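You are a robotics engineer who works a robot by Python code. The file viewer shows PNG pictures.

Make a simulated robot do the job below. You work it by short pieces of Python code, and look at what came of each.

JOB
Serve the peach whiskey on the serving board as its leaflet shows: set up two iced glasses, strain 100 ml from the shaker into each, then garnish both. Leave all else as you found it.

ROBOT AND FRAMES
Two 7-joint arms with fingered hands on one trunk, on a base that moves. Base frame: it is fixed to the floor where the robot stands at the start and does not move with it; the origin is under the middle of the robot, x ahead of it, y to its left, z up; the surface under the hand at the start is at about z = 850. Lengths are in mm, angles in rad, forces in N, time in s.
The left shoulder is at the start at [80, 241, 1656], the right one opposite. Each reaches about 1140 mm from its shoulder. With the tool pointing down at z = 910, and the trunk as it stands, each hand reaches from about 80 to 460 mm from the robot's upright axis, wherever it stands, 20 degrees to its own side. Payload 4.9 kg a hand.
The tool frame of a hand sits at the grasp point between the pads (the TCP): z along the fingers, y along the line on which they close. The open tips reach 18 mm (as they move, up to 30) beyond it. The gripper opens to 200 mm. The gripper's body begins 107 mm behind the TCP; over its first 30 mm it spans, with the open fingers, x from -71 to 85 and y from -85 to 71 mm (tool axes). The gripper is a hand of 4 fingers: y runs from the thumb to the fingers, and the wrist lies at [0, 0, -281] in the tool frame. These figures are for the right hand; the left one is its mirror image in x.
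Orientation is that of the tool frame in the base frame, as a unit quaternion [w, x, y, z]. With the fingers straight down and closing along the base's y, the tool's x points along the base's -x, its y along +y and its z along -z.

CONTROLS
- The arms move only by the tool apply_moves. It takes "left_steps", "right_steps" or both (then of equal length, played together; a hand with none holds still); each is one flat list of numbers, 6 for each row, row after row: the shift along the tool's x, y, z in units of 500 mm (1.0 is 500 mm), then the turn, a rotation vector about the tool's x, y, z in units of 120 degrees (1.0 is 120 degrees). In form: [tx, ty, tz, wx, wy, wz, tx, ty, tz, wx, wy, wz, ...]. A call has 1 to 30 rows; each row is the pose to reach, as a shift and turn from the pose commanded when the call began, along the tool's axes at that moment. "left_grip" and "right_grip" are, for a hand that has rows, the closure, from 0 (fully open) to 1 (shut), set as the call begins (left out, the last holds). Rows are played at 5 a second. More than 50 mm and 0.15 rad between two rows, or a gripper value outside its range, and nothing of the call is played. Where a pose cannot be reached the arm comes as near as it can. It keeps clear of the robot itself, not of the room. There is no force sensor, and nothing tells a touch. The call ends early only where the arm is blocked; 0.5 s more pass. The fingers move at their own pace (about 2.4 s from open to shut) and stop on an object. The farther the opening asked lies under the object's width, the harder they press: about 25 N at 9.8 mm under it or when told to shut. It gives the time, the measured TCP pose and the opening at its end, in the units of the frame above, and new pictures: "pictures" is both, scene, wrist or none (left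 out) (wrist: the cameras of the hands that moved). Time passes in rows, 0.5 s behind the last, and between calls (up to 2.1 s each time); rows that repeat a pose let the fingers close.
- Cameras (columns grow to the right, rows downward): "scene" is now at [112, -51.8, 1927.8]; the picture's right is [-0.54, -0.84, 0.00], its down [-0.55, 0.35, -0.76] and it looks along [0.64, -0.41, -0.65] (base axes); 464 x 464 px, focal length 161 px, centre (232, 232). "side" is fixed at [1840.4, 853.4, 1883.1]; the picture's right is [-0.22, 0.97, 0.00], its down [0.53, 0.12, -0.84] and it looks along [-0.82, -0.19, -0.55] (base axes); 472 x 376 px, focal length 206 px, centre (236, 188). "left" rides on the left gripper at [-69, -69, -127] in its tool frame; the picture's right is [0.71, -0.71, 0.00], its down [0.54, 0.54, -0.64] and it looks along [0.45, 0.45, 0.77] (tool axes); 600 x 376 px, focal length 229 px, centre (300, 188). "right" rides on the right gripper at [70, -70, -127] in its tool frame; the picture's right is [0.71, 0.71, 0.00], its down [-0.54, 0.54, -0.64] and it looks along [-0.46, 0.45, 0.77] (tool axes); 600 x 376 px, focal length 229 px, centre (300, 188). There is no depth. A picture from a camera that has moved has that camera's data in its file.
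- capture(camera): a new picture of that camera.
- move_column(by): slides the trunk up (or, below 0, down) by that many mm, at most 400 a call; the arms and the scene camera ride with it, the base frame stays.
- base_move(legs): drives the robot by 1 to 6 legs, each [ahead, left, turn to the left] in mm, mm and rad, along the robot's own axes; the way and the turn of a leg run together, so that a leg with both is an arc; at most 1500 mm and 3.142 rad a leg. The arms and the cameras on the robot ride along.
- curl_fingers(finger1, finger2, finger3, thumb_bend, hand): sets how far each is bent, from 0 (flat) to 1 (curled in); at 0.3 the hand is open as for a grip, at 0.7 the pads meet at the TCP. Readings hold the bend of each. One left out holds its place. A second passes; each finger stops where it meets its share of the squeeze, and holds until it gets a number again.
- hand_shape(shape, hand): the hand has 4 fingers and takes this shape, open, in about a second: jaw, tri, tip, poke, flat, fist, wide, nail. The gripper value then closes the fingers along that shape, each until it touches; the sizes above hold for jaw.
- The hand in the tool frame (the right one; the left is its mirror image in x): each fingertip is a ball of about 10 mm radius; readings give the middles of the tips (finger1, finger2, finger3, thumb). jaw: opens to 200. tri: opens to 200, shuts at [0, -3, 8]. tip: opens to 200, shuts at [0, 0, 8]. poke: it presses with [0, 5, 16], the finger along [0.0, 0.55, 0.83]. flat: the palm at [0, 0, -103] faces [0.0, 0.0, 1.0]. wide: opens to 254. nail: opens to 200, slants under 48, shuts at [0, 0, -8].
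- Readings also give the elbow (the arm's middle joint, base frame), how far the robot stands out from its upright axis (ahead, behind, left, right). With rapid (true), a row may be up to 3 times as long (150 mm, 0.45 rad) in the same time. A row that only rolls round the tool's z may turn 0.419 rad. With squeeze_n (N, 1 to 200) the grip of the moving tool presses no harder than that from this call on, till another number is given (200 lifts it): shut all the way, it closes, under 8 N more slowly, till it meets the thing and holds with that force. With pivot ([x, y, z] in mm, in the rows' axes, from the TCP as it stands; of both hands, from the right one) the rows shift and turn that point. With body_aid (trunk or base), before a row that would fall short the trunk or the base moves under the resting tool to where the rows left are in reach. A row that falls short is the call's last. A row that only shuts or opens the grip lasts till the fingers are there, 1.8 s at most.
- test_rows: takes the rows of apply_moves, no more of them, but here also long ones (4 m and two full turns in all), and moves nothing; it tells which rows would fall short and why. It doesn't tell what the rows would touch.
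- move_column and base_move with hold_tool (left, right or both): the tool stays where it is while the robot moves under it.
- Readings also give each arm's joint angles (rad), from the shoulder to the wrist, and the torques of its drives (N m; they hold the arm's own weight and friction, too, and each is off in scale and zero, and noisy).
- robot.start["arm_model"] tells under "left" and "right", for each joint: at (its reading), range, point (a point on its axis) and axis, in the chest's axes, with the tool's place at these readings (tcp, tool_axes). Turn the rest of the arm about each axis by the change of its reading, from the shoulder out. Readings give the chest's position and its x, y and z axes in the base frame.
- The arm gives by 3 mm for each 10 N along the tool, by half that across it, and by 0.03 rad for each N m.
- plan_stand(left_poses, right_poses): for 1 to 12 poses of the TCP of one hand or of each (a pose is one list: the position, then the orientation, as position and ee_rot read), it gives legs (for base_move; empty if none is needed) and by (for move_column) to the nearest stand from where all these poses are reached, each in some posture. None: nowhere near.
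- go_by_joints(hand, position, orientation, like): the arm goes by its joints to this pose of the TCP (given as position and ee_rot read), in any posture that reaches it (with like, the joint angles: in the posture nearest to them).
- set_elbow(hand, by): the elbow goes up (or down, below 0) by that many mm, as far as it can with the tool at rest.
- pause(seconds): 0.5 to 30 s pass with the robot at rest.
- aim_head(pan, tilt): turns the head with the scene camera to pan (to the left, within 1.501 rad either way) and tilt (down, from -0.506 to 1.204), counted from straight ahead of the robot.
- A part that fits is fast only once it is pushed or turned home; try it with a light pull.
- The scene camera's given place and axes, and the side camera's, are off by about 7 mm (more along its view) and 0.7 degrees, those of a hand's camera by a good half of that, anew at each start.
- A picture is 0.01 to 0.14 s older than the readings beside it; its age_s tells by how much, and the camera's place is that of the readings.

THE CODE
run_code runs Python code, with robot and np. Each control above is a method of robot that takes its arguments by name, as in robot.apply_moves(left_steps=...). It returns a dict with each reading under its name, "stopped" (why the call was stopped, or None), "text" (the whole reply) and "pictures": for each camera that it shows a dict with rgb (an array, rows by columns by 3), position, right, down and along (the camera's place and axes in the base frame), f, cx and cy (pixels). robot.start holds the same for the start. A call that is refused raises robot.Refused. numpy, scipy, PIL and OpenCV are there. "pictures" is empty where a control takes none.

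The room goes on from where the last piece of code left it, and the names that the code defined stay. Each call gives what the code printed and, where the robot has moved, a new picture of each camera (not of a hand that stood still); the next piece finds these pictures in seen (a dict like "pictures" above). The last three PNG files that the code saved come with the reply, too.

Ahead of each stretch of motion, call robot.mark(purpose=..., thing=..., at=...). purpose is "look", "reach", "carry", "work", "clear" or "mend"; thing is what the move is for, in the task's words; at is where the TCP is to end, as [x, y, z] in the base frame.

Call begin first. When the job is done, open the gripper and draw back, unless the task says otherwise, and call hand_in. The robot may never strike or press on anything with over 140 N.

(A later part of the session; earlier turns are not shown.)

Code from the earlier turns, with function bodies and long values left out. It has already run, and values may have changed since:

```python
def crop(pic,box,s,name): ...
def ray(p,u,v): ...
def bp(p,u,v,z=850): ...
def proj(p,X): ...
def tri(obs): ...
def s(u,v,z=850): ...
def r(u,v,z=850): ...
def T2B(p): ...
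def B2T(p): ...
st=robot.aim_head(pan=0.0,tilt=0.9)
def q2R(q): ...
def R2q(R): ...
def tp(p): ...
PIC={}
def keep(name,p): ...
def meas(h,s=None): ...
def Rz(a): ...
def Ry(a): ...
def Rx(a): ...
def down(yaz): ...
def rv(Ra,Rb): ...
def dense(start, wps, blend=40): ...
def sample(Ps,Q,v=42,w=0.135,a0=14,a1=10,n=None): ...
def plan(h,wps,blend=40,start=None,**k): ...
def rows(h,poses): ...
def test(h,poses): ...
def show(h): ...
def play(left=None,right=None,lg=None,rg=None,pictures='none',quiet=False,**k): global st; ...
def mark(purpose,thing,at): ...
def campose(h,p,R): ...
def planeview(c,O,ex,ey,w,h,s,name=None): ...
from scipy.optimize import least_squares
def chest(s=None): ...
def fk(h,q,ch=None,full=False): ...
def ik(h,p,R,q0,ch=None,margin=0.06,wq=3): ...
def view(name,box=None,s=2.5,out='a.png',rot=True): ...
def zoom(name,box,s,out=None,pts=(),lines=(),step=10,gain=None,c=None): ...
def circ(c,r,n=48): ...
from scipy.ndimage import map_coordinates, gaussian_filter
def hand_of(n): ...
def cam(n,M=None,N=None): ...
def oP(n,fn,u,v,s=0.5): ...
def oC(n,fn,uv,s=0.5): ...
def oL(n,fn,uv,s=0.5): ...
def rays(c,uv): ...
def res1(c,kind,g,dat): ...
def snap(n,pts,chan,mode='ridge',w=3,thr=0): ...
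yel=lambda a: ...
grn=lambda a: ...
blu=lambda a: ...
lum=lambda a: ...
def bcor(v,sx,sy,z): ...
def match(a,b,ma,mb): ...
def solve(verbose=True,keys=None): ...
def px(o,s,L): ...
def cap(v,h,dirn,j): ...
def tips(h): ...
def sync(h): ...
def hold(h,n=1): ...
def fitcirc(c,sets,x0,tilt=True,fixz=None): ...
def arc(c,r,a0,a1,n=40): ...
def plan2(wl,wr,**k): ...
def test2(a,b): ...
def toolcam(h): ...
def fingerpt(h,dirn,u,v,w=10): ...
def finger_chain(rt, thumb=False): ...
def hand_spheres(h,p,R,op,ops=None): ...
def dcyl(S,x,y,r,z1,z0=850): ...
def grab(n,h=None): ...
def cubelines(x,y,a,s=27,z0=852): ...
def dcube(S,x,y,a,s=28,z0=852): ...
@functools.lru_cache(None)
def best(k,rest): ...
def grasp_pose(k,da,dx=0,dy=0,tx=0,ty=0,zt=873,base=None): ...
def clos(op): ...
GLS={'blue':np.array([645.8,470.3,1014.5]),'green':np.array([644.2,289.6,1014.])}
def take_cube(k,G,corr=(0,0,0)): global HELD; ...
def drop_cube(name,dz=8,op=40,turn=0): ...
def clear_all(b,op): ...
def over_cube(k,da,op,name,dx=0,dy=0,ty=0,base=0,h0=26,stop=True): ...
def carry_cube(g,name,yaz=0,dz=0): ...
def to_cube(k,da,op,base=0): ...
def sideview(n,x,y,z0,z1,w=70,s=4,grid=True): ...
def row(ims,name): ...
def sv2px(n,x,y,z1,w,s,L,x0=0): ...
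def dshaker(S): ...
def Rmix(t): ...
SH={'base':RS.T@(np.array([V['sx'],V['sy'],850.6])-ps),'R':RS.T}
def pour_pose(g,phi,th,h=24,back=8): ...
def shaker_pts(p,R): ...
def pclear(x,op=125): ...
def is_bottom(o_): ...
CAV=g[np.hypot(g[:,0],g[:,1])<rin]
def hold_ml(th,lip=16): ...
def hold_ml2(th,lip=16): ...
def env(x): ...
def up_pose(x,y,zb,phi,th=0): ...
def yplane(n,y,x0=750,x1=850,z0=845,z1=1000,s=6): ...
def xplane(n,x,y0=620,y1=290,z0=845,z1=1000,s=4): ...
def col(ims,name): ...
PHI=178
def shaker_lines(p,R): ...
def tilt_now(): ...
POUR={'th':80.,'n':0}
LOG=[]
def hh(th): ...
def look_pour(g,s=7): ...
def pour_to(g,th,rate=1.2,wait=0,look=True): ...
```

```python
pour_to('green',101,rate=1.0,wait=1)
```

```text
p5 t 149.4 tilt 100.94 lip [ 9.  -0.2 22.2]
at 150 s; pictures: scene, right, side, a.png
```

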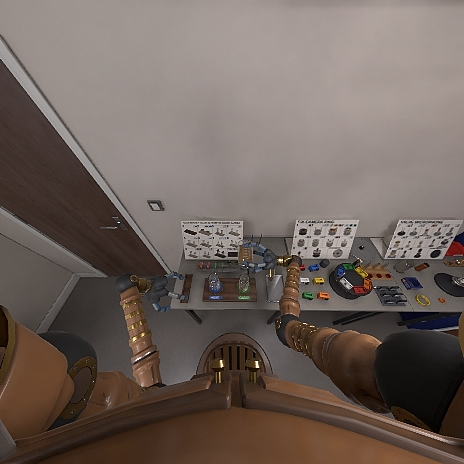

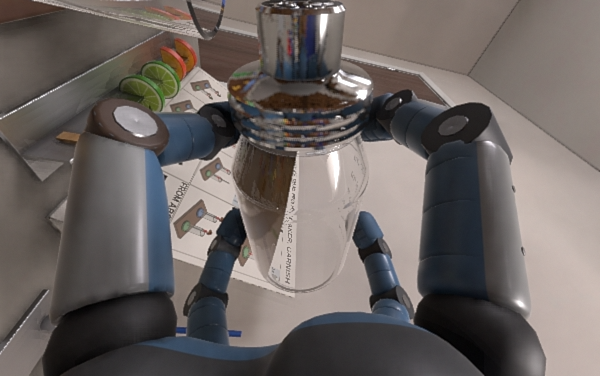

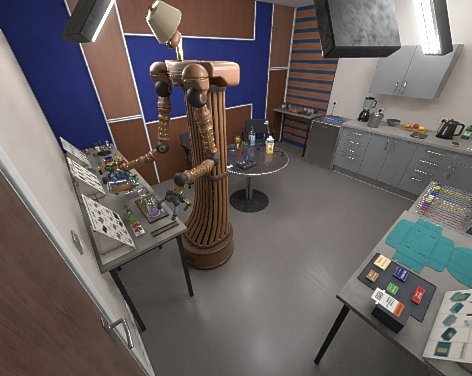

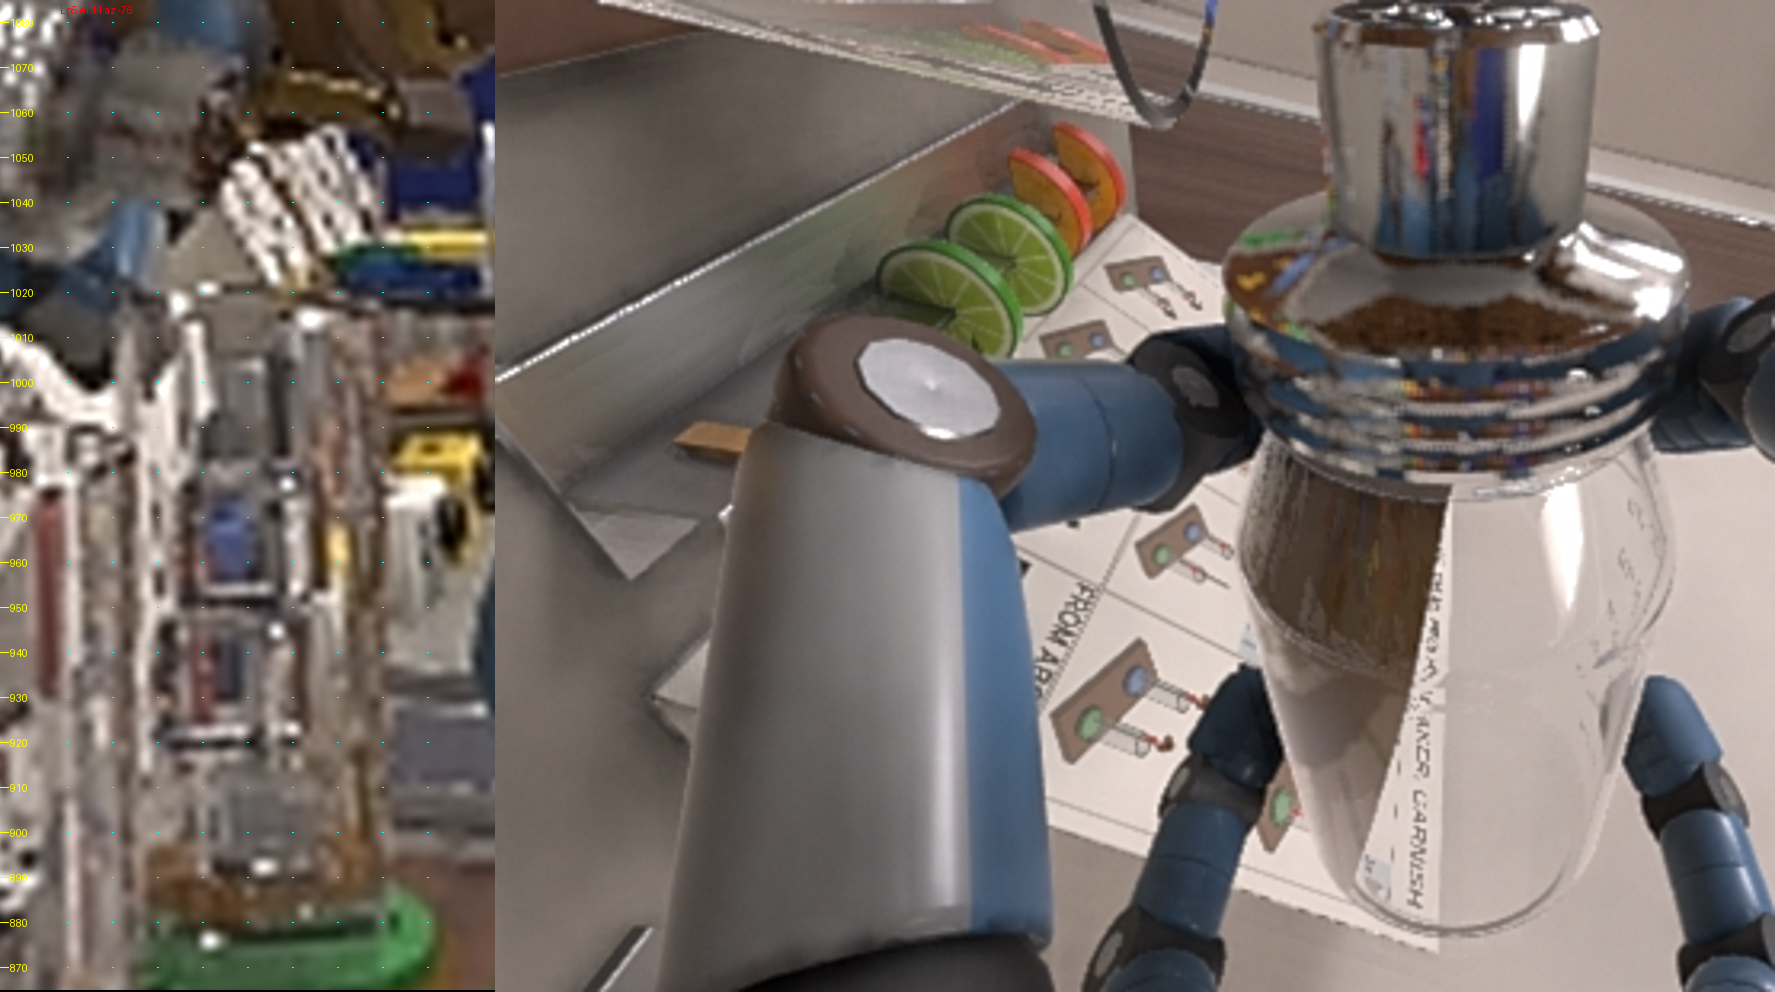

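```python
grab_t=robot.capture(camera='left');keep('Lq1',grab_t['pictures']['left']);print(grab_t['text'])
b=[pour_pose('green',PHI,t,h,bk) for t,h,bk in ((99,20,13),(96.5,18,16),(95,17,18))]
mark('work','strain the shaker into the green glass',b[-1][0])
play(right=b+[b[-1]],pictures='wrist',quiet=True);POUR['th']=95
look_pour('green');print(env(b[-1]))
row([sideview(n,*GLS['green'][:2],865,1085,w=55,s=5) for n in ('Lp5','Lq1','Lp6')],'b.png')
```

```text
taken
p6 t 153.5 tilt 95.13 lip [17.5 -3.3 15.6]
[16, 127, 34, 77, 87]
at 154 s; pictures: scene, right, side, a.png, b.png
```

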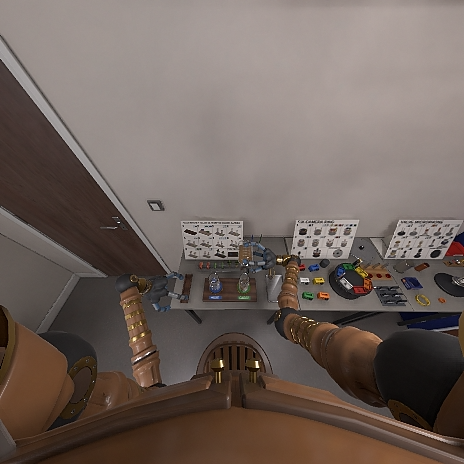

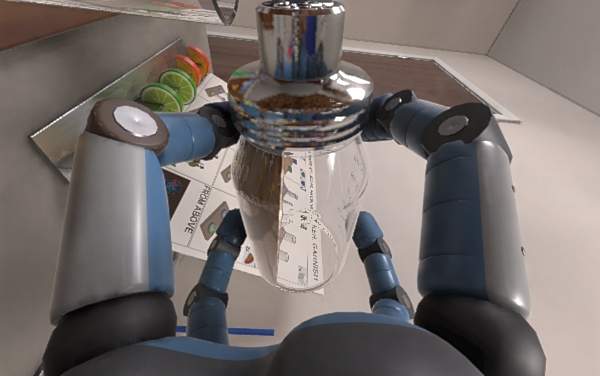

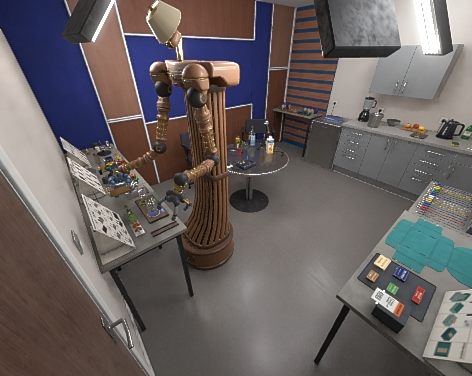

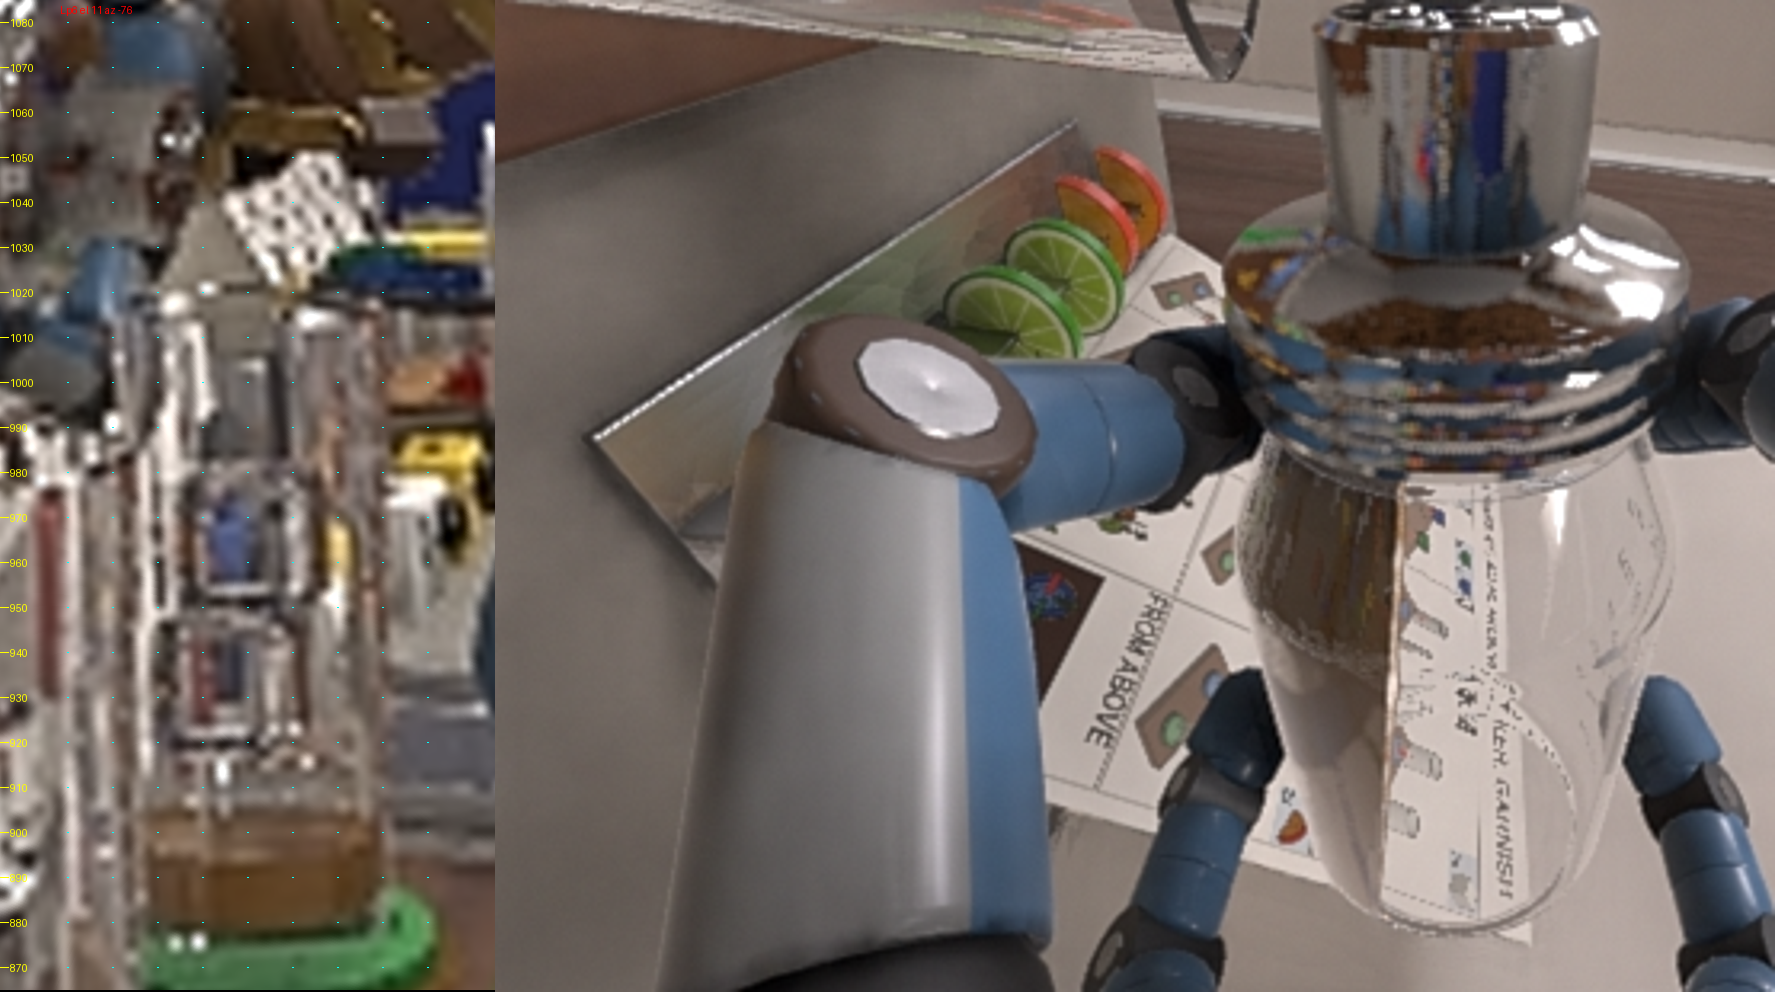

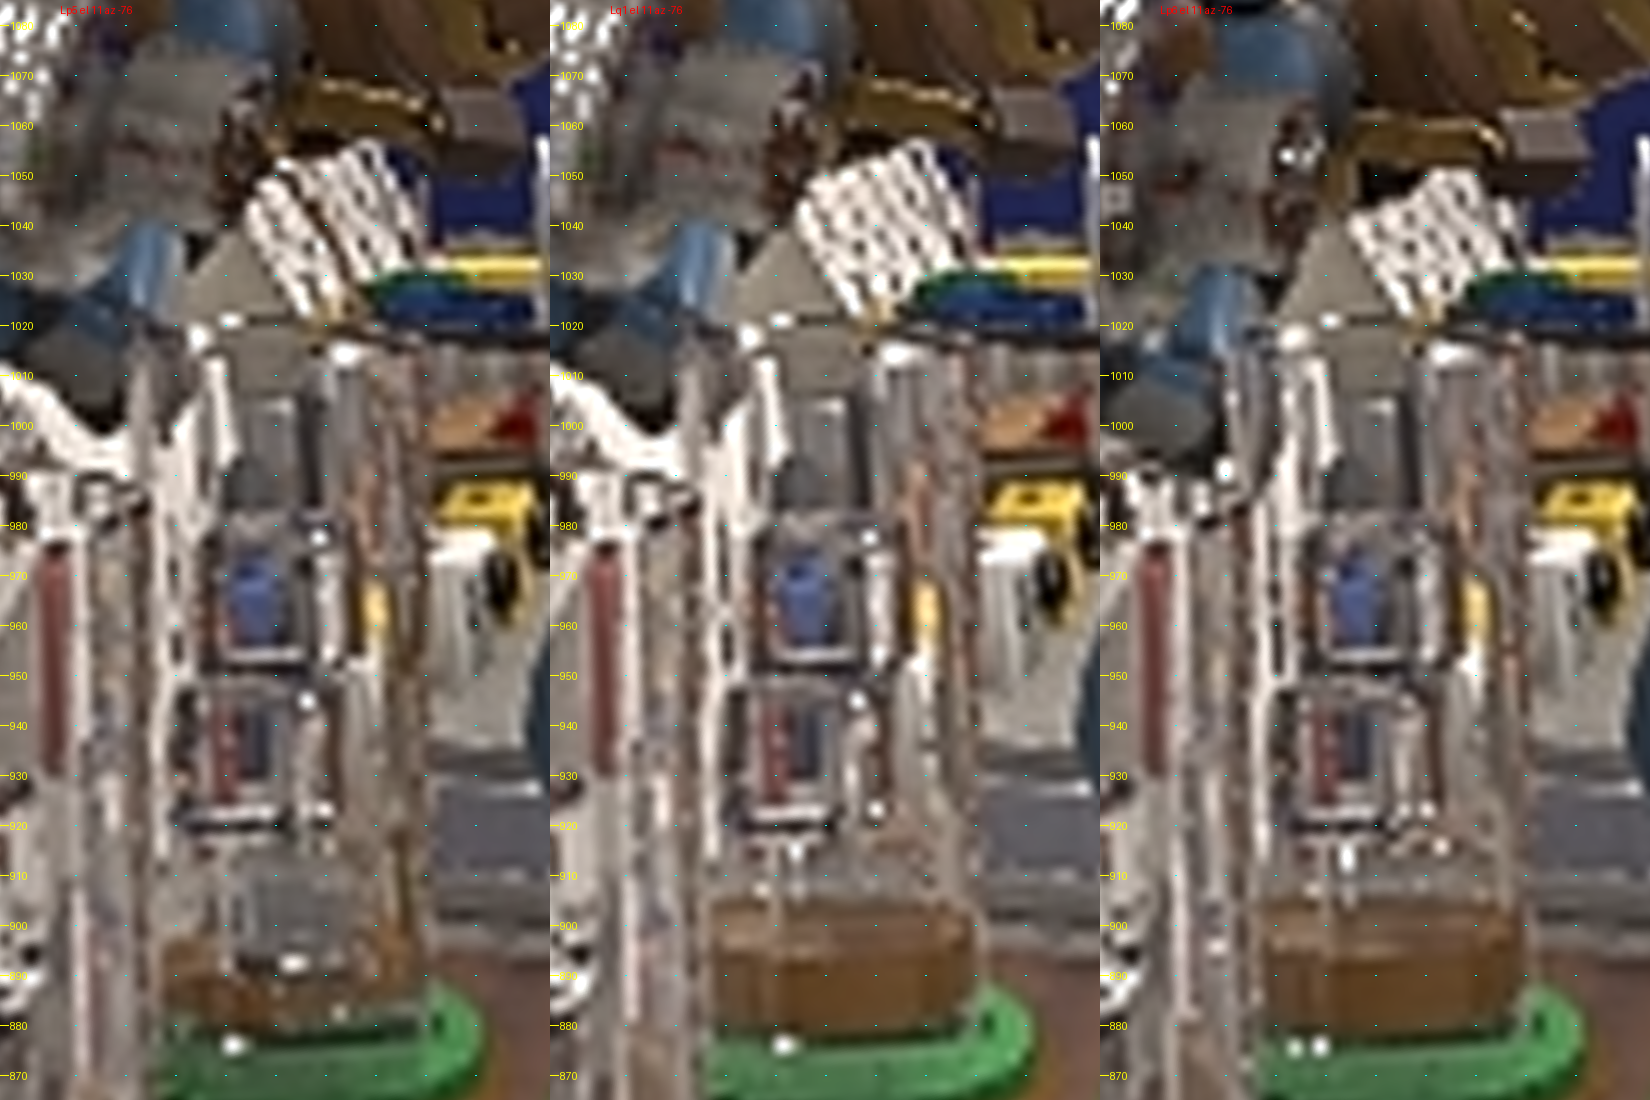

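```python
def hold3(th,lip,z=196):
    t=np.radians(th);h=CAV[:,2]*np.cos(t)-CAV[:,1]*np.sin(t);return (h<z*np.cos(t)-lip*np.sin(t)).sum()/1000
for lip in (4,2,0,-2): print(lip,[(t,round(hold3(t,lip))) for t in (96.7,98,99,101,103,105,107,110,115,120,130,140)])
row([zoom(n,(235,140,315,300),4.4) for n in ('Rp3','Rp6','Rp4','Rp5')],'a.png')
```

```text
4 [(96.7, 202), (98, 172), (99, 150), (101, 110), (103, 80), (105, 58), (107, 42), (110, 25), (115, 9), (120, 5), (130, 2), (140, 1)]
2 [(96.7, 228), (98, 197), (99, 174), (101, 132), (103, 97), (105, 72), (107, 54), (110, 34), (115, 14), (120, 7), (130, 3), (140, 2)]
0 [(96.7, 254), (98, 222), (99, 199), (101, 154), (103, 116), (105, 88), (107, 67), (110, 44), (115, 20), (120, 10), (130, 4), (140, 2)]
-2 [(96.7, 281), (98, 248), (99, 224), (101, 178), (103, 137), (105, 105), (107, 81), (110, 55), (115, 28), (120, 14), (130, 5), (140, 3)]
at 154 s; pictures: a.png
```

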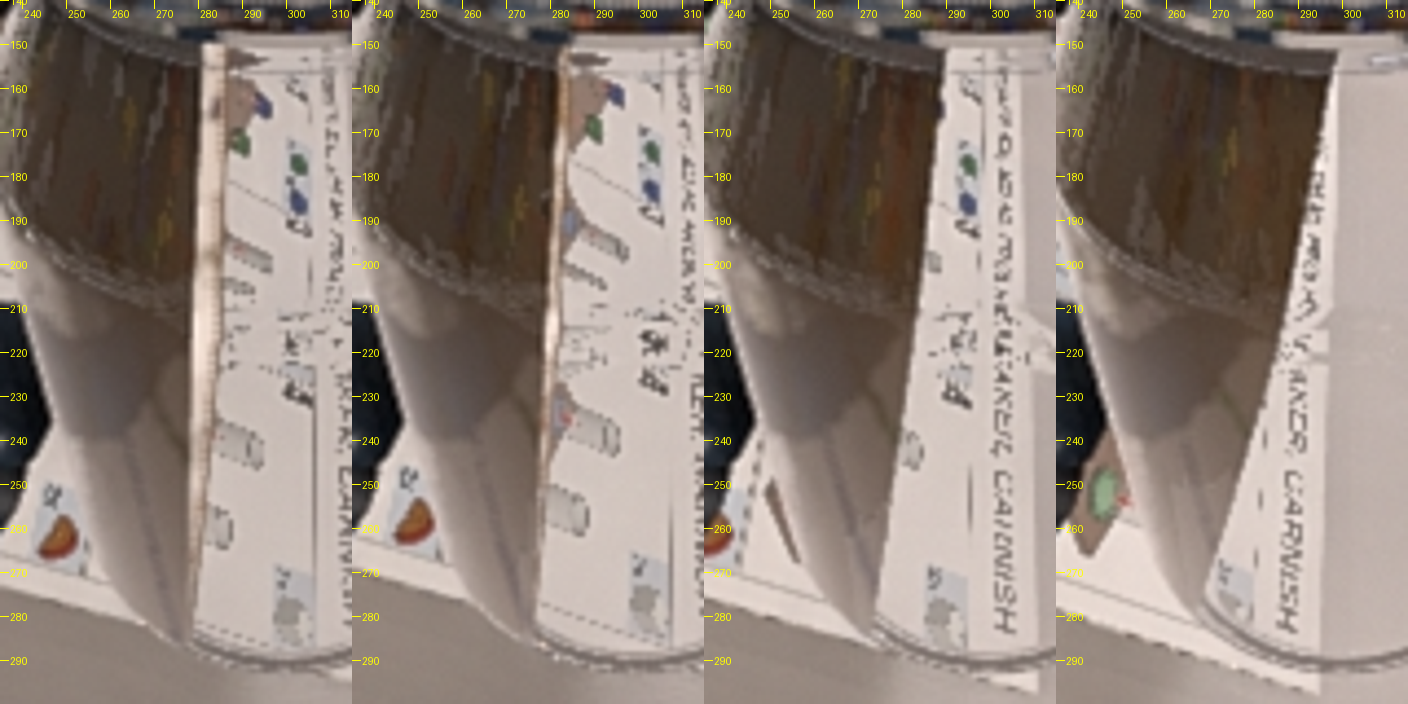

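```python
def edge_pts(n,rowsv=list(range(160,198,2))+list(range(214,262,2))):
    I=lum(PIC[n]['rgb'].astype(float));out=[]
    for v in rowsv:
        L=gaussian_filter(I[v-1:v+2].mean(0),0.5);u0=int(np.interp(v,[150,200,240,262,280],[250,250,258,263,268]))
        seg=L[u0:345];lo=np.median(seg[:8]);i=np.argmax(seg>max(lo+45,150))
        if i<3: continue
        g_=np.gradient(seg);j=i-2+np.argmax(g_[i-2:i+2]);den=g_[j-1]-2*g_[j]+g_[j+1];out.append((u0+j+0.5+(0.5*(g_[j-1]-g_[j+1])/den if den else 0),v+.5))
    return np.array(out)
RIN=lambda z:np.interp(z,[0,112,146,166],[42.6,42.6,31.5,31.5])
def wall_pts(uv):
    c=toolcam('right');o_=SH['R'].T@(c['position']-SH['base']);D=rays(c,uv)@SH['R'];t=np.arange(40,300,0.05);out=[]
    for d_ in D:
        X=o_+t[:,None]*d_;ins=np.hypot(X[:,0],X[:,1])<RIN(X[:,2])
        if ins.any(): out.append(X[np.argmax(ins)])
    return np.array(out)
from numpy import trapezoid
def vol(th,h0,zmax=196,rsp=16,z0=3.5):
    # level: z*cos - y*sin = h0
    t=np.radians(th);z=np.linspace(z0,zmax,800);r_=np.where(z<166,RIN(z),rsp);y0=np.clip((z*np.cos(t)-h0)/np.sin(t)/r_,-1,1)
    return trapezoid(r_**2*(np.arccos(y0)-y0*np.sqrt(1-y0**2)),z)/1000
def shaker_ml(n,verbose=True):
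    X=wall_pts(edge_pts(n));f=least_squares(lambda x:X[:,2]*np.cos(np.radians(x[0]))-X[:,1]*np.sin(np.radians(x[0]))-x[1],[100,-25],loss='soft_l1',f_scale=0.2)
    th,h0=f.x;t=np.radians(th)
    if verbose: print(n,'fit tilt %.2f'%th,'rms %.2f'%np.sqrt(np.mean(f.fun**2)),'ml %.1f'%vol(th,h0),'no spout %.1f'%vol(th,h0,166),'head at z=166 %.1f, 196 %.1f'%(h0-166*np.cos(t),h0-196*np.cos(t)))
    return th,h0
for n in ('Rp1','Rp2','Rp3','Rp4','Rp5','Rp6'): shaker_ml(n)
print(LOG)
```

```text
Rp1 fit tilt 88.47 rms 0.63 ml 219.5 no spout 219.4 head at z=166 -17.6, 196 -18.4
Rp2 fit tilt 91.94 rms 0.14 ml 231.0 no spout 228.7 head at z=166 -11.7, 196 -10.7
Rp3 fit tilt 94.10 rms 0.67 ml 236.9 no spout 231.4 head at z=166 -8.3, 196 -6.1
Rp4 fit tilt 97.34 rms 0.12 ml 256.5 no spout 244.8 head at z=166 -2.4, 196 1.4
Rp5 fit tilt 101.03 rms 0.22 ml 267.4 no spout 249.3 head at z=166 3.4, 196 9.1
Rp6 fit tilt 93.93 rms 2.35 ml 243.9 no spout 238.2 head at z=166 -7.9, 196 -5.9
[('p1', 143.0, 88, np.float64(88.02018209030103)), ('p2', 144.7, 91.5, np.float64(91.35519068481631)), ('p3', 146.4, 94, np.float64(93.54505635562543)), ('p4', 147.9, 97, np.float64(96.72489096638624)), ('p5', 149.4, 101, np.float64(100.93705968022265)), ('p6', 153.5, 95, np.float64(95.13234254740772))]
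at 154 s; pictures: none, as the robot has not moved
```

```python
def edge_pts(n,rowsv=list(range(160,198,2))+list(range(214,262,2))):
    I=lum(PIC[n]['rgb'].astype(float));out=[]
    for v in rowsv:
        L=gaussian_filter(I[v],0.5);u0=int(np.interp(v,[150,200,240,262,280],[258,258,260,265,268]))
        seg=L[u0:345];g_=np.gradient(seg);c_=np.where((g_[1:-1]>16)&(g_[1:-1]>=g_[:-2])&(g_[1:-1]>=g_[2:]))[0]
        if not len(c_): continue
        j=c_[0]+1;den=g_[j-1]-2*g_[j]+g_[j+1];out.append((u0+j+0.5+(0.5*(g_[j-1]-g_[j+1])/den if den else 0),v+.5))
    return np.array(out)
PL={n:shaker_ml(n) for n in ('R40','Rp1','Rp2','Rp3','Rp4','Rp5','Rp6')}
for zm in (130,140,146,150,156,166): print(zm,[round(vol(*PL[n],zm),1) for n in PL])
```

```text
R40 fit tilt 98.23 rms 5.67 ml 237.5 no spout 225.8 head at z=166 -2.6, 196 1.6
Rp1 fit tilt 88.42 rms 0.24 ml 219.6 no spout 219.5 head at z=166 -17.7, 196 -18.5
Rp2 fit tilt 91.93 rms 0.14 ml 231.1 no spout 228.7 head at z=166 -11.7, 196 -10.7
Rp3 fit tilt 94.14 rms 0.07 ml 236.6 no spout 231.1 head at z=166 -8.2, 196 -6.1
Rp4 fit tilt 97.33 rms 0.14 ml 256.5 no spout 244.8 head at z=166 -2.4, 196 1.4
Rp5 fit tilt 101.05 rms 0.23 ml 267.3 no spout 249.2 head at z=166 3.4, 196 9.1
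Rp6 fit tilt 94.81 rms 0.44 ml 236.1 no spout 229.7 head at z=166 -7.3, 196 -4.8
130 [np.float64(177.9), np.float64(197.6), np.float64(196.6), np.float64(192.9), np.float64(195.6), np.float64(189.2), np.float64(190.0)]
140 [np.float64(192.3), np.float64(205.6), np.float64(207.2), np.float64(205.0), np.float64(210.5), np.float64(206.7), np.float64(202.4)]
146 [np.float64(199.9), np.float64(209.2), np.float64(212.4), np.float64(211.1), np.float64(218.4), np.float64(216.3), np.float64(208.8)]
150 [np.float64(204.8), np.float64(211.3), np.float64(215.6), np.float64(215.0), np.float64(223.4), np.float64(222.5), np.float64(212.8)]
156 [np.float64(212.4), np.float64(214.5), np.float64(220.5), np.float64(220.9), np.float64(231.2), np.float64(232.2), np.float64(219.0)]
166 [np.float64(225.8), np.float64(219.5), np.float64(228.7), np.float64(231.1), np.float64(244.8), np.float64(249.2), np.float64(229.7)]
at 154 s; pictures: none, as the robot has not moved
```

```python
for i in range(2):
    keep('Rq%d'%(i+2),robot.capture(camera='right')['pictures']['right']);PL['Rq%d'%(i+2)]=shaker_ml('Rq%d'%(i+2))
acc=np.mean([robot.capture(camera='left')['pictures']['left']['rgb'].astype(float) for i in range(6)],0)
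keep('Lq2',robot.capture(camera='left')['pictures']['left']);PIC['Lq2']['rgb']=acc.round().astype(np.uint8)
for n in ('Rp3','Rp4','Rq2'):
    X=wall_pts(edge_pts(n));print(n,[(round(a[2]),round(a[1],1)) for a in X[::3].tolist()])
row([zoom('Lp4',(245,185,290,265),12),zoom('Lq2',(245,185,290,265),12)],'a.png')
row([zoom(n,(280,245,365,310),9) for n in ('Lp3','Lq2')],'b.png')
```

```text
Rq2 fit tilt 94.88 rms 0.40 ml 235.7 no spout 229.1 head at z=166 -7.3, 196 -4.7
Rq3 fit tilt 94.89 rms 0.40 ml 235.6 no spout 229.1 head at z=166 -7.3, 196 -4.7
Rp3 [(136, 10.5), (133, 10.6), (130, 10.8), (127, 11.1), (123, 11.4), (120, 11.5), (117, 11.7), (99, 13.2), (93, 13.5), (87, 13.9), (80, 14.5), (73, 14.9), (65, 15.5), (57, 16.3), (48, 16.8)]
Rp4 [(137, 6.4), (134, 6.1), (131, 7.1), (127, 7.6), (124, 7.8), (121, 8.3), (117, 8.5), (100, 10.7), (94, 11.6), (88, 12.4), (81, 13.3), (73, 14.4), (65, 15.4), (56, 16.5), (47, 17.6)]
Rq2 [(136, 9.8), (133, 10.0), (130, 10.4), (127, 10.7), (124, 10.8), (120, 11.1), (117, 11.6), (99, 13.1), (93, 13.5), (87, 14.0), (80, 14.6), (73, 15.5), (65, 15.8), (56, 17.1), (48, 15.9)]
at 154 s; pictures: a.png, b.png
```

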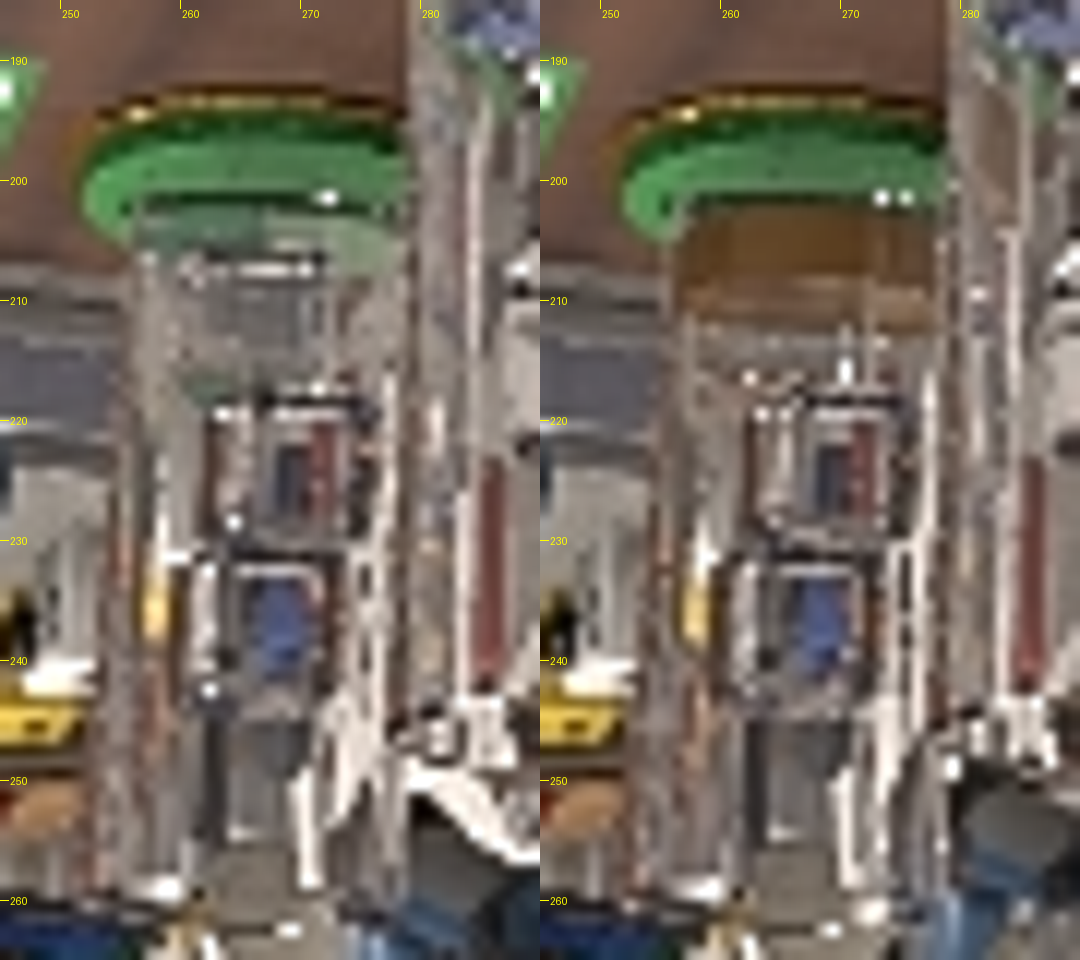

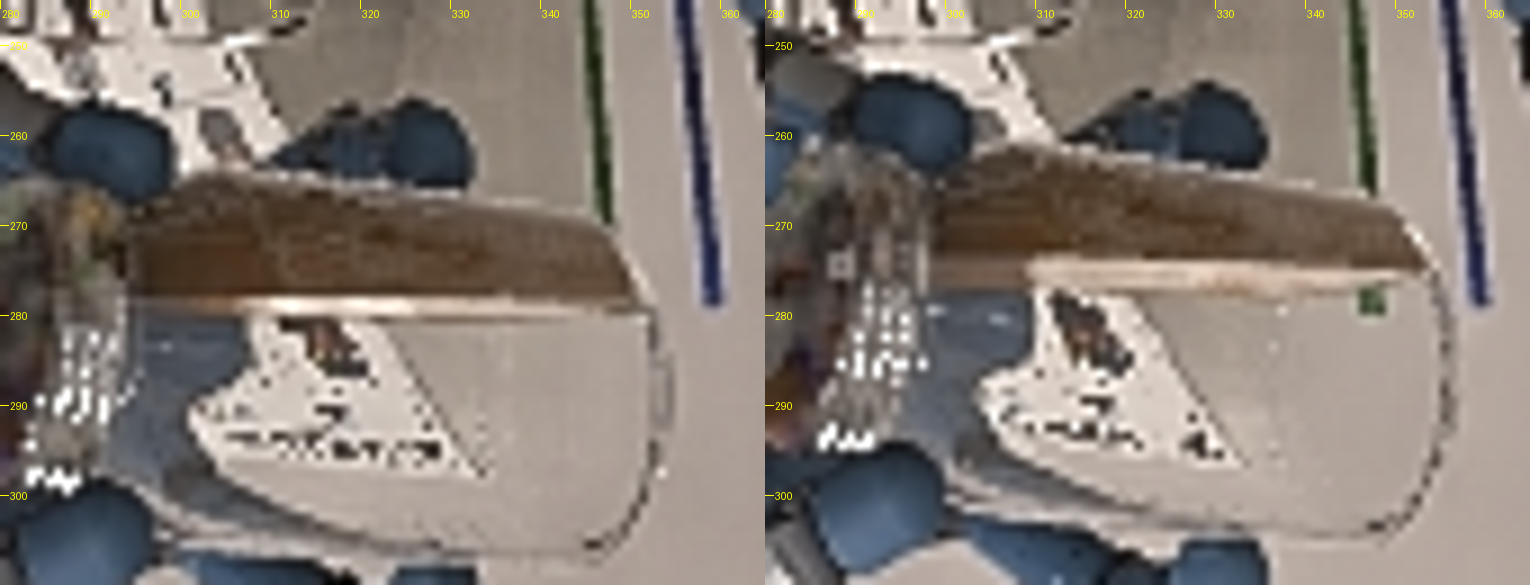

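```python
def pour_seq(g,ths,h=14,bk=20,wait=0,snap_every=None):
    b=[pour_pose(g,PHI,t,h,bk) for t in ths];b+=[b[-1]]*wait
    o=robot.test_rows(right_steps=rows('right',b[:30]))
    if 'short' in o['text']: print(o['text']);raise RuntimeError
    mark('work','strain the shaker into the %s glass'%g,b[-1][0])
    play(right=b,pictures='wrist',quiet=True);POUR['th']=ths[-1]
def look2(g):
    POUR['n']+=1;n='p%d'%POUR['n'];grab('L'+n);grab('R'+n);t,lip=tilt_now();print(n,'t',st['time'],'tilt %.2f'%t,'lip',lip-GLS[g]);LOG.append((n,st['time'],POUR['th'],t));return n
print(env(pour_pose('green',PHI,97,14,20)))
pour_seq('green',[96,97.5,99,100]+list(np.arange(100.3,103.51,0.32)))
n1=look2('green')
st=robot.pause(seconds=3.5);n2=look2('green')
PL['R'+n2]=shaker_ml('R'+n2)
row([sideview('L'+n,*GLS['green'][:2],865,1085,w=55,s=5) for n in (n1,n2)]+[zoom('R'+n2,(225,130,335,300),5)],'a.png')
zoom('L'+n2,(280,245,365,310),9,'b.png')
```

```text
[13, 127, 37, 76, 87]
p7 t 157.0 tilt 103.24 lip [18.4 -1.7 14.5]
p8 t 161.3 tilt 103.24 lip [18.6 -1.7 14.6]
Rp8 fit tilt 103.16 rms 3.31 ml 209.7 no spout 192.7 head at z=166 1.6, 196 8.5
at 161 s; pictures: scene, right, side, a.png, b.png
```

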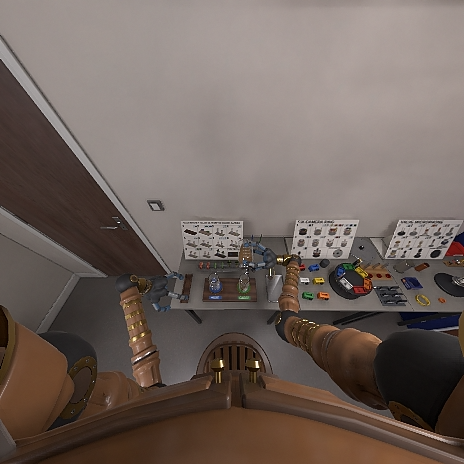

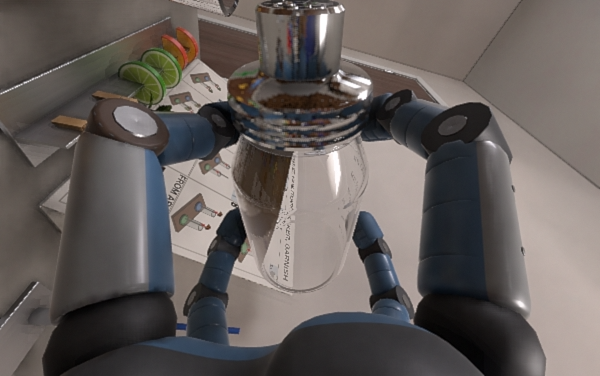

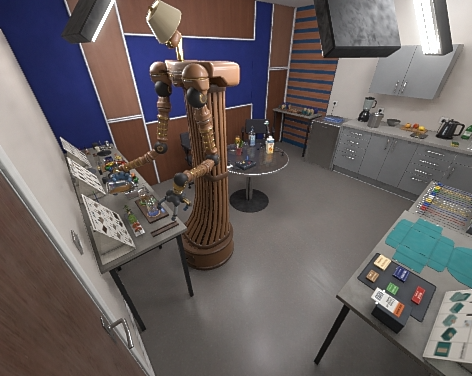

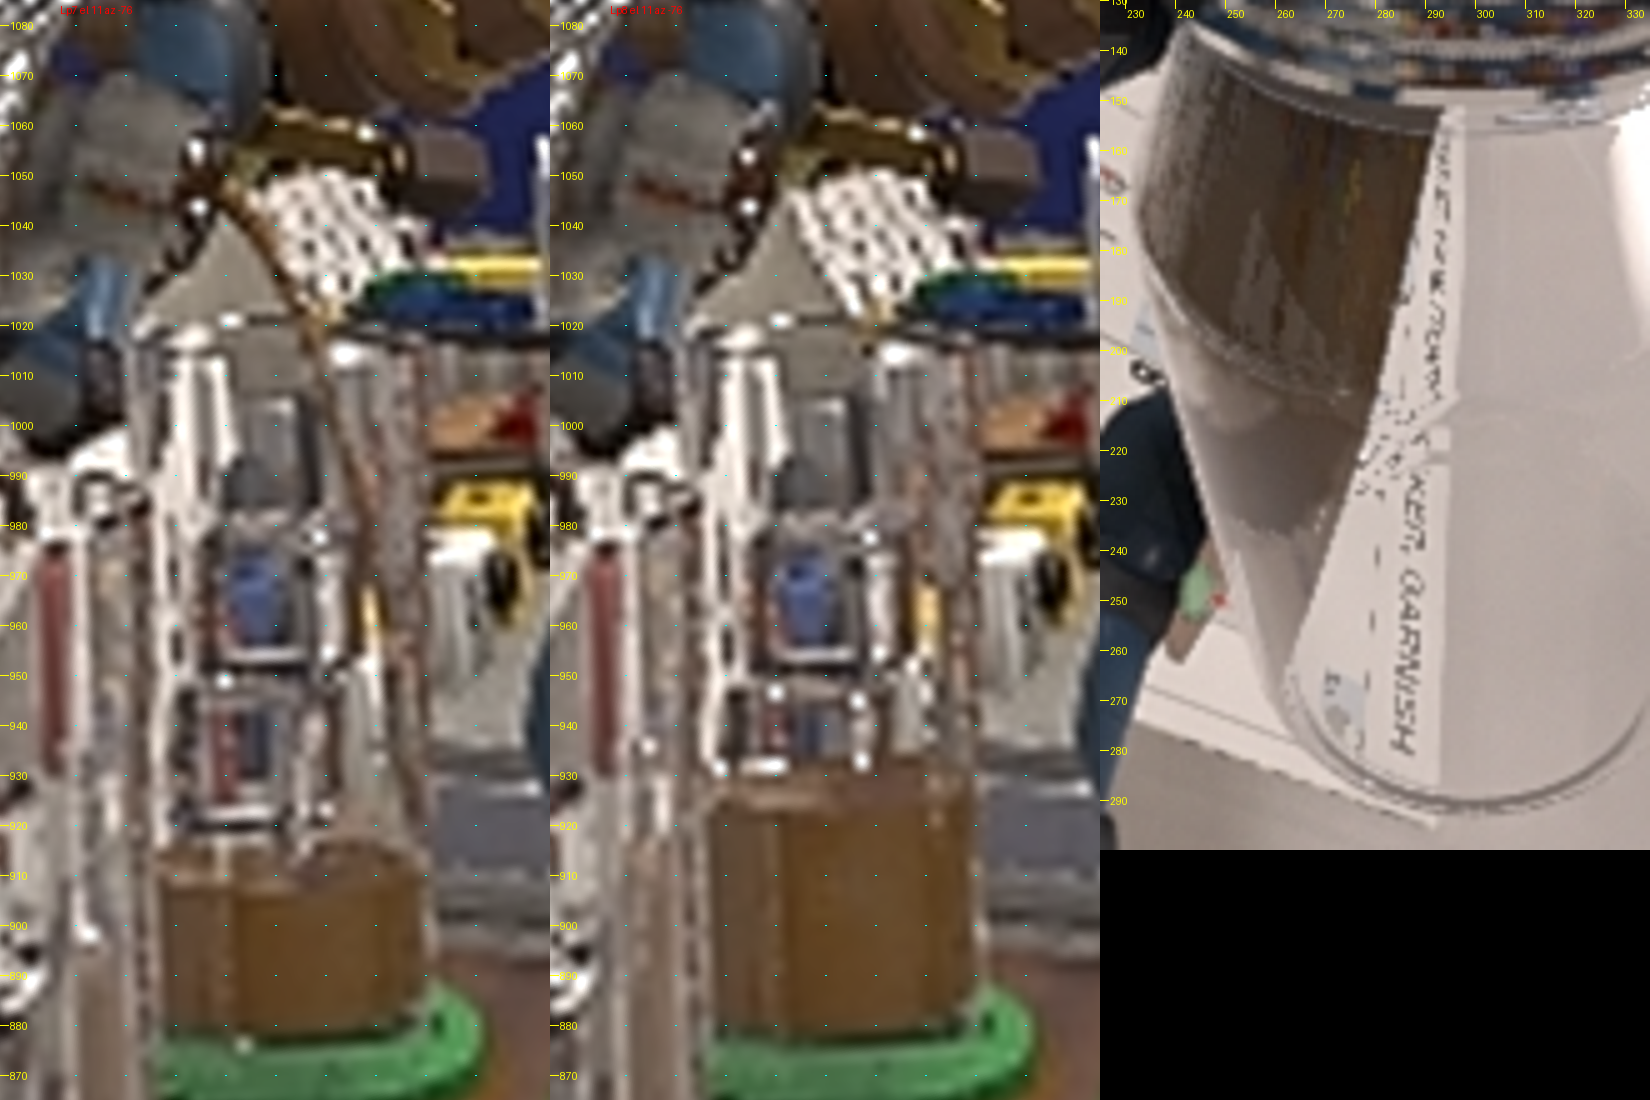

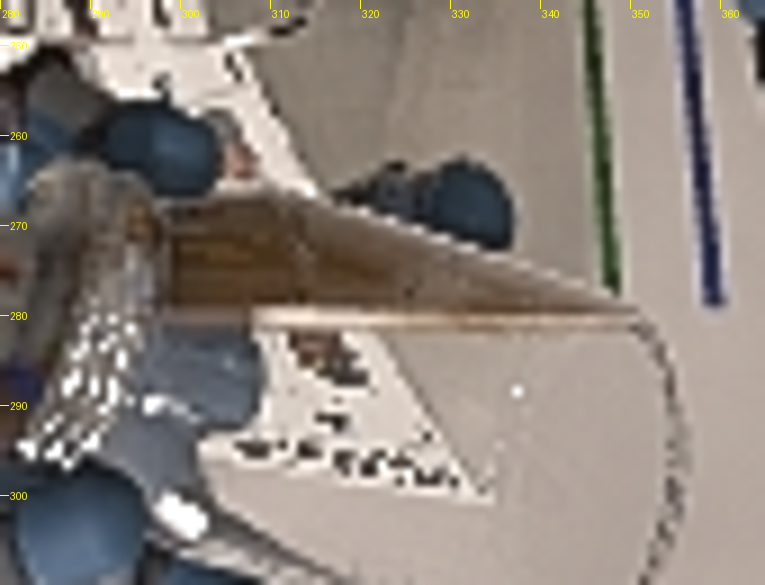

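```python
def shaker_fit(n,th0,vmax=240):
    uv=edge_pts(n,[v for v in list(range(158,200))+list(range(214,vmax))]);X=wall_pts(uv);ok=np.ones(len(X),bool)
    t=np.radians(th0);h=X[:,2]*np.cos(t)-X[:,1]*np.sin(t);ok=abs(h-np.median(h))<2
    for i in range(3):
        f=least_squares(lambda x:X[ok,2]*np.cos(np.radians(x[0]))-X[ok,1]*np.sin(np.radians(x[0]))-x[1],[th0,np.median(h)]);th,h0=f.x
        e=X[:,2]*np.cos(np.radians(th))-X[:,1]*np.sin(np.radians(th))-h0;ok=abs(e)<0.45
    print(n,'n',ok.sum(),'tilt %.2f'%th,'rms %.2f'%np.std(e[ok]),'ml for cavity length 135/146/156/166:',[round(float(vol(th,h0,z)),1) for z in (135,146,156,166)],'head at 146/166/196',[round(float(h0-z*np.cos(np.radians(th))),1) for z in (146,166,196)])
    return th,h0
for n,t in (('Rp1',88.4),('Rp2',91.9),('Rp3',94.1),('Rp4',97.3),('Rp5',101.3),('Rq2',95.5),('Rp7',103.7),('Rp8',103.7)): PL[n]=shaker_fit(n,t)
```

```text
Rp1 n 68 tilt 88.89 rms 0.15 ml for cavity length 135/146/156/166: [197.3, 204.7, 210.1, 215.3] head at 146/166/196 [-17.0, -17.4, -17.9]
Rp2 n 68 tilt 92.25 rms 0.08 ml for cavity length 135/146/156/166: [199.2, 209.5, 217.7, 226.0] head at 146/166/196 [-12.2, -11.4, -10.3]
Rp3 n 68 tilt 94.12 rms 0.07 ml for cavity length 135/146/156/166: [199.4, 211.3, 221.1, 231.3] head at 146/166/196 [-9.7, -8.2, -6.1]
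Rp4 n 65 tilt 97.17 rms 0.11 ml for cavity length 135/146/156/166: [204.8, 219.7, 232.5, 246.0] head at 146/166/196 [-5.0, -2.5, 1.2]
Rp5 n 68 tilt 100.56 rms 0.17 ml for cavity length 135/146/156/166: [202.9, 220.8, 236.5, 253.3] head at 146/166/196 [-0.7, 3.0, 8.5]
Rq2 n 68 tilt 94.95 rms 0.07 ml for cavity length 135/146/156/166: [195.3, 207.7, 218.0, 228.7] head at 146/166/196 [-8.9, -7.2, -4.6]
Rp7 n 66 tilt 102.67 rms 0.13 ml for cavity length 135/146/156/166: [172.4, 190.0, 205.8, 222.8] head at 146/166/196 [-0.9, 3.5, 10.1]
Rp8 n 65 tilt 102.86 rms 0.14 ml for cavity length 135/146/156/166: [148.9, 164.8, 179.2, 194.8] head at 146/166/196 [-3.1, 1.4, 8.1]
at 161 s; pictures: none, as the robot has not moved
```

```python
th8,h8=PL['Rp8']
for zp in (166,196):
    hd=h8-zp*np.cos(np.radians(th8));F=lambda d:vol(th8+d,hd+zp*np.cos(np.radians(th8+d)),156)
    print(zp,[(d,round(float(66+F(0)-F(d)),1)) for d in (-2.3,0,1,1.5,2,2.5,3,5,8,12,16,20,25,30,40)])
pour_seq('green',list(np.arange(103.8,105.51,0.34)),wait=12)
n=look2('green');PL['R'+n]=shaker_fit('R'+n,105,235)
def stack(n,k=6):
    PIC[n]['rgb']=np.mean([robot.capture(camera='left')['pictures']['left']['rgb'].astype(float) for i in range(k)],0).round().astype(np.uint8)
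row([sideview('L'+m,*GLS['green'][:2],865,1065,w=45,s=6) for m in ('p8',n)],'a.png')
```

```text
166 [(-2.3, 27.3), (0, 66.0), (1, 81.7), (1.5, 89.3), (2, 96.5), (2.5, 103.5), (3, 110.0), (5, 132.3), (8, 157.7), (12, 181.9), (16, 199.1), (20, 211.8), (25, 223.4), (30, 231.0), (40, 239.3)]
196 [(-2.3, 13.7), (0, 66.0), (1, 87.1), (1.5, 97.1), (2, 106.6), (2.5, 115.5), (3, 123.8), (5, 152.0), (8, 182.8), (12, 210.2), (16, 227.6), (20, 237.9), (25, 243.2), (30, 244.9), (40, 245.2)]
p9 t 165.4 tilt 105.24 lip [18.8 -2.3 14.7]
Rp9 n 62 tilt 104.85 rms 0.12 ml for cavity length 135/146/156/166: [117.1, 132.1, 145.9, 161.3] head at 146/166/196 [-4.0, 1.1, 8.8]
at 165 s; pictures: scene, right, side, a.png
```

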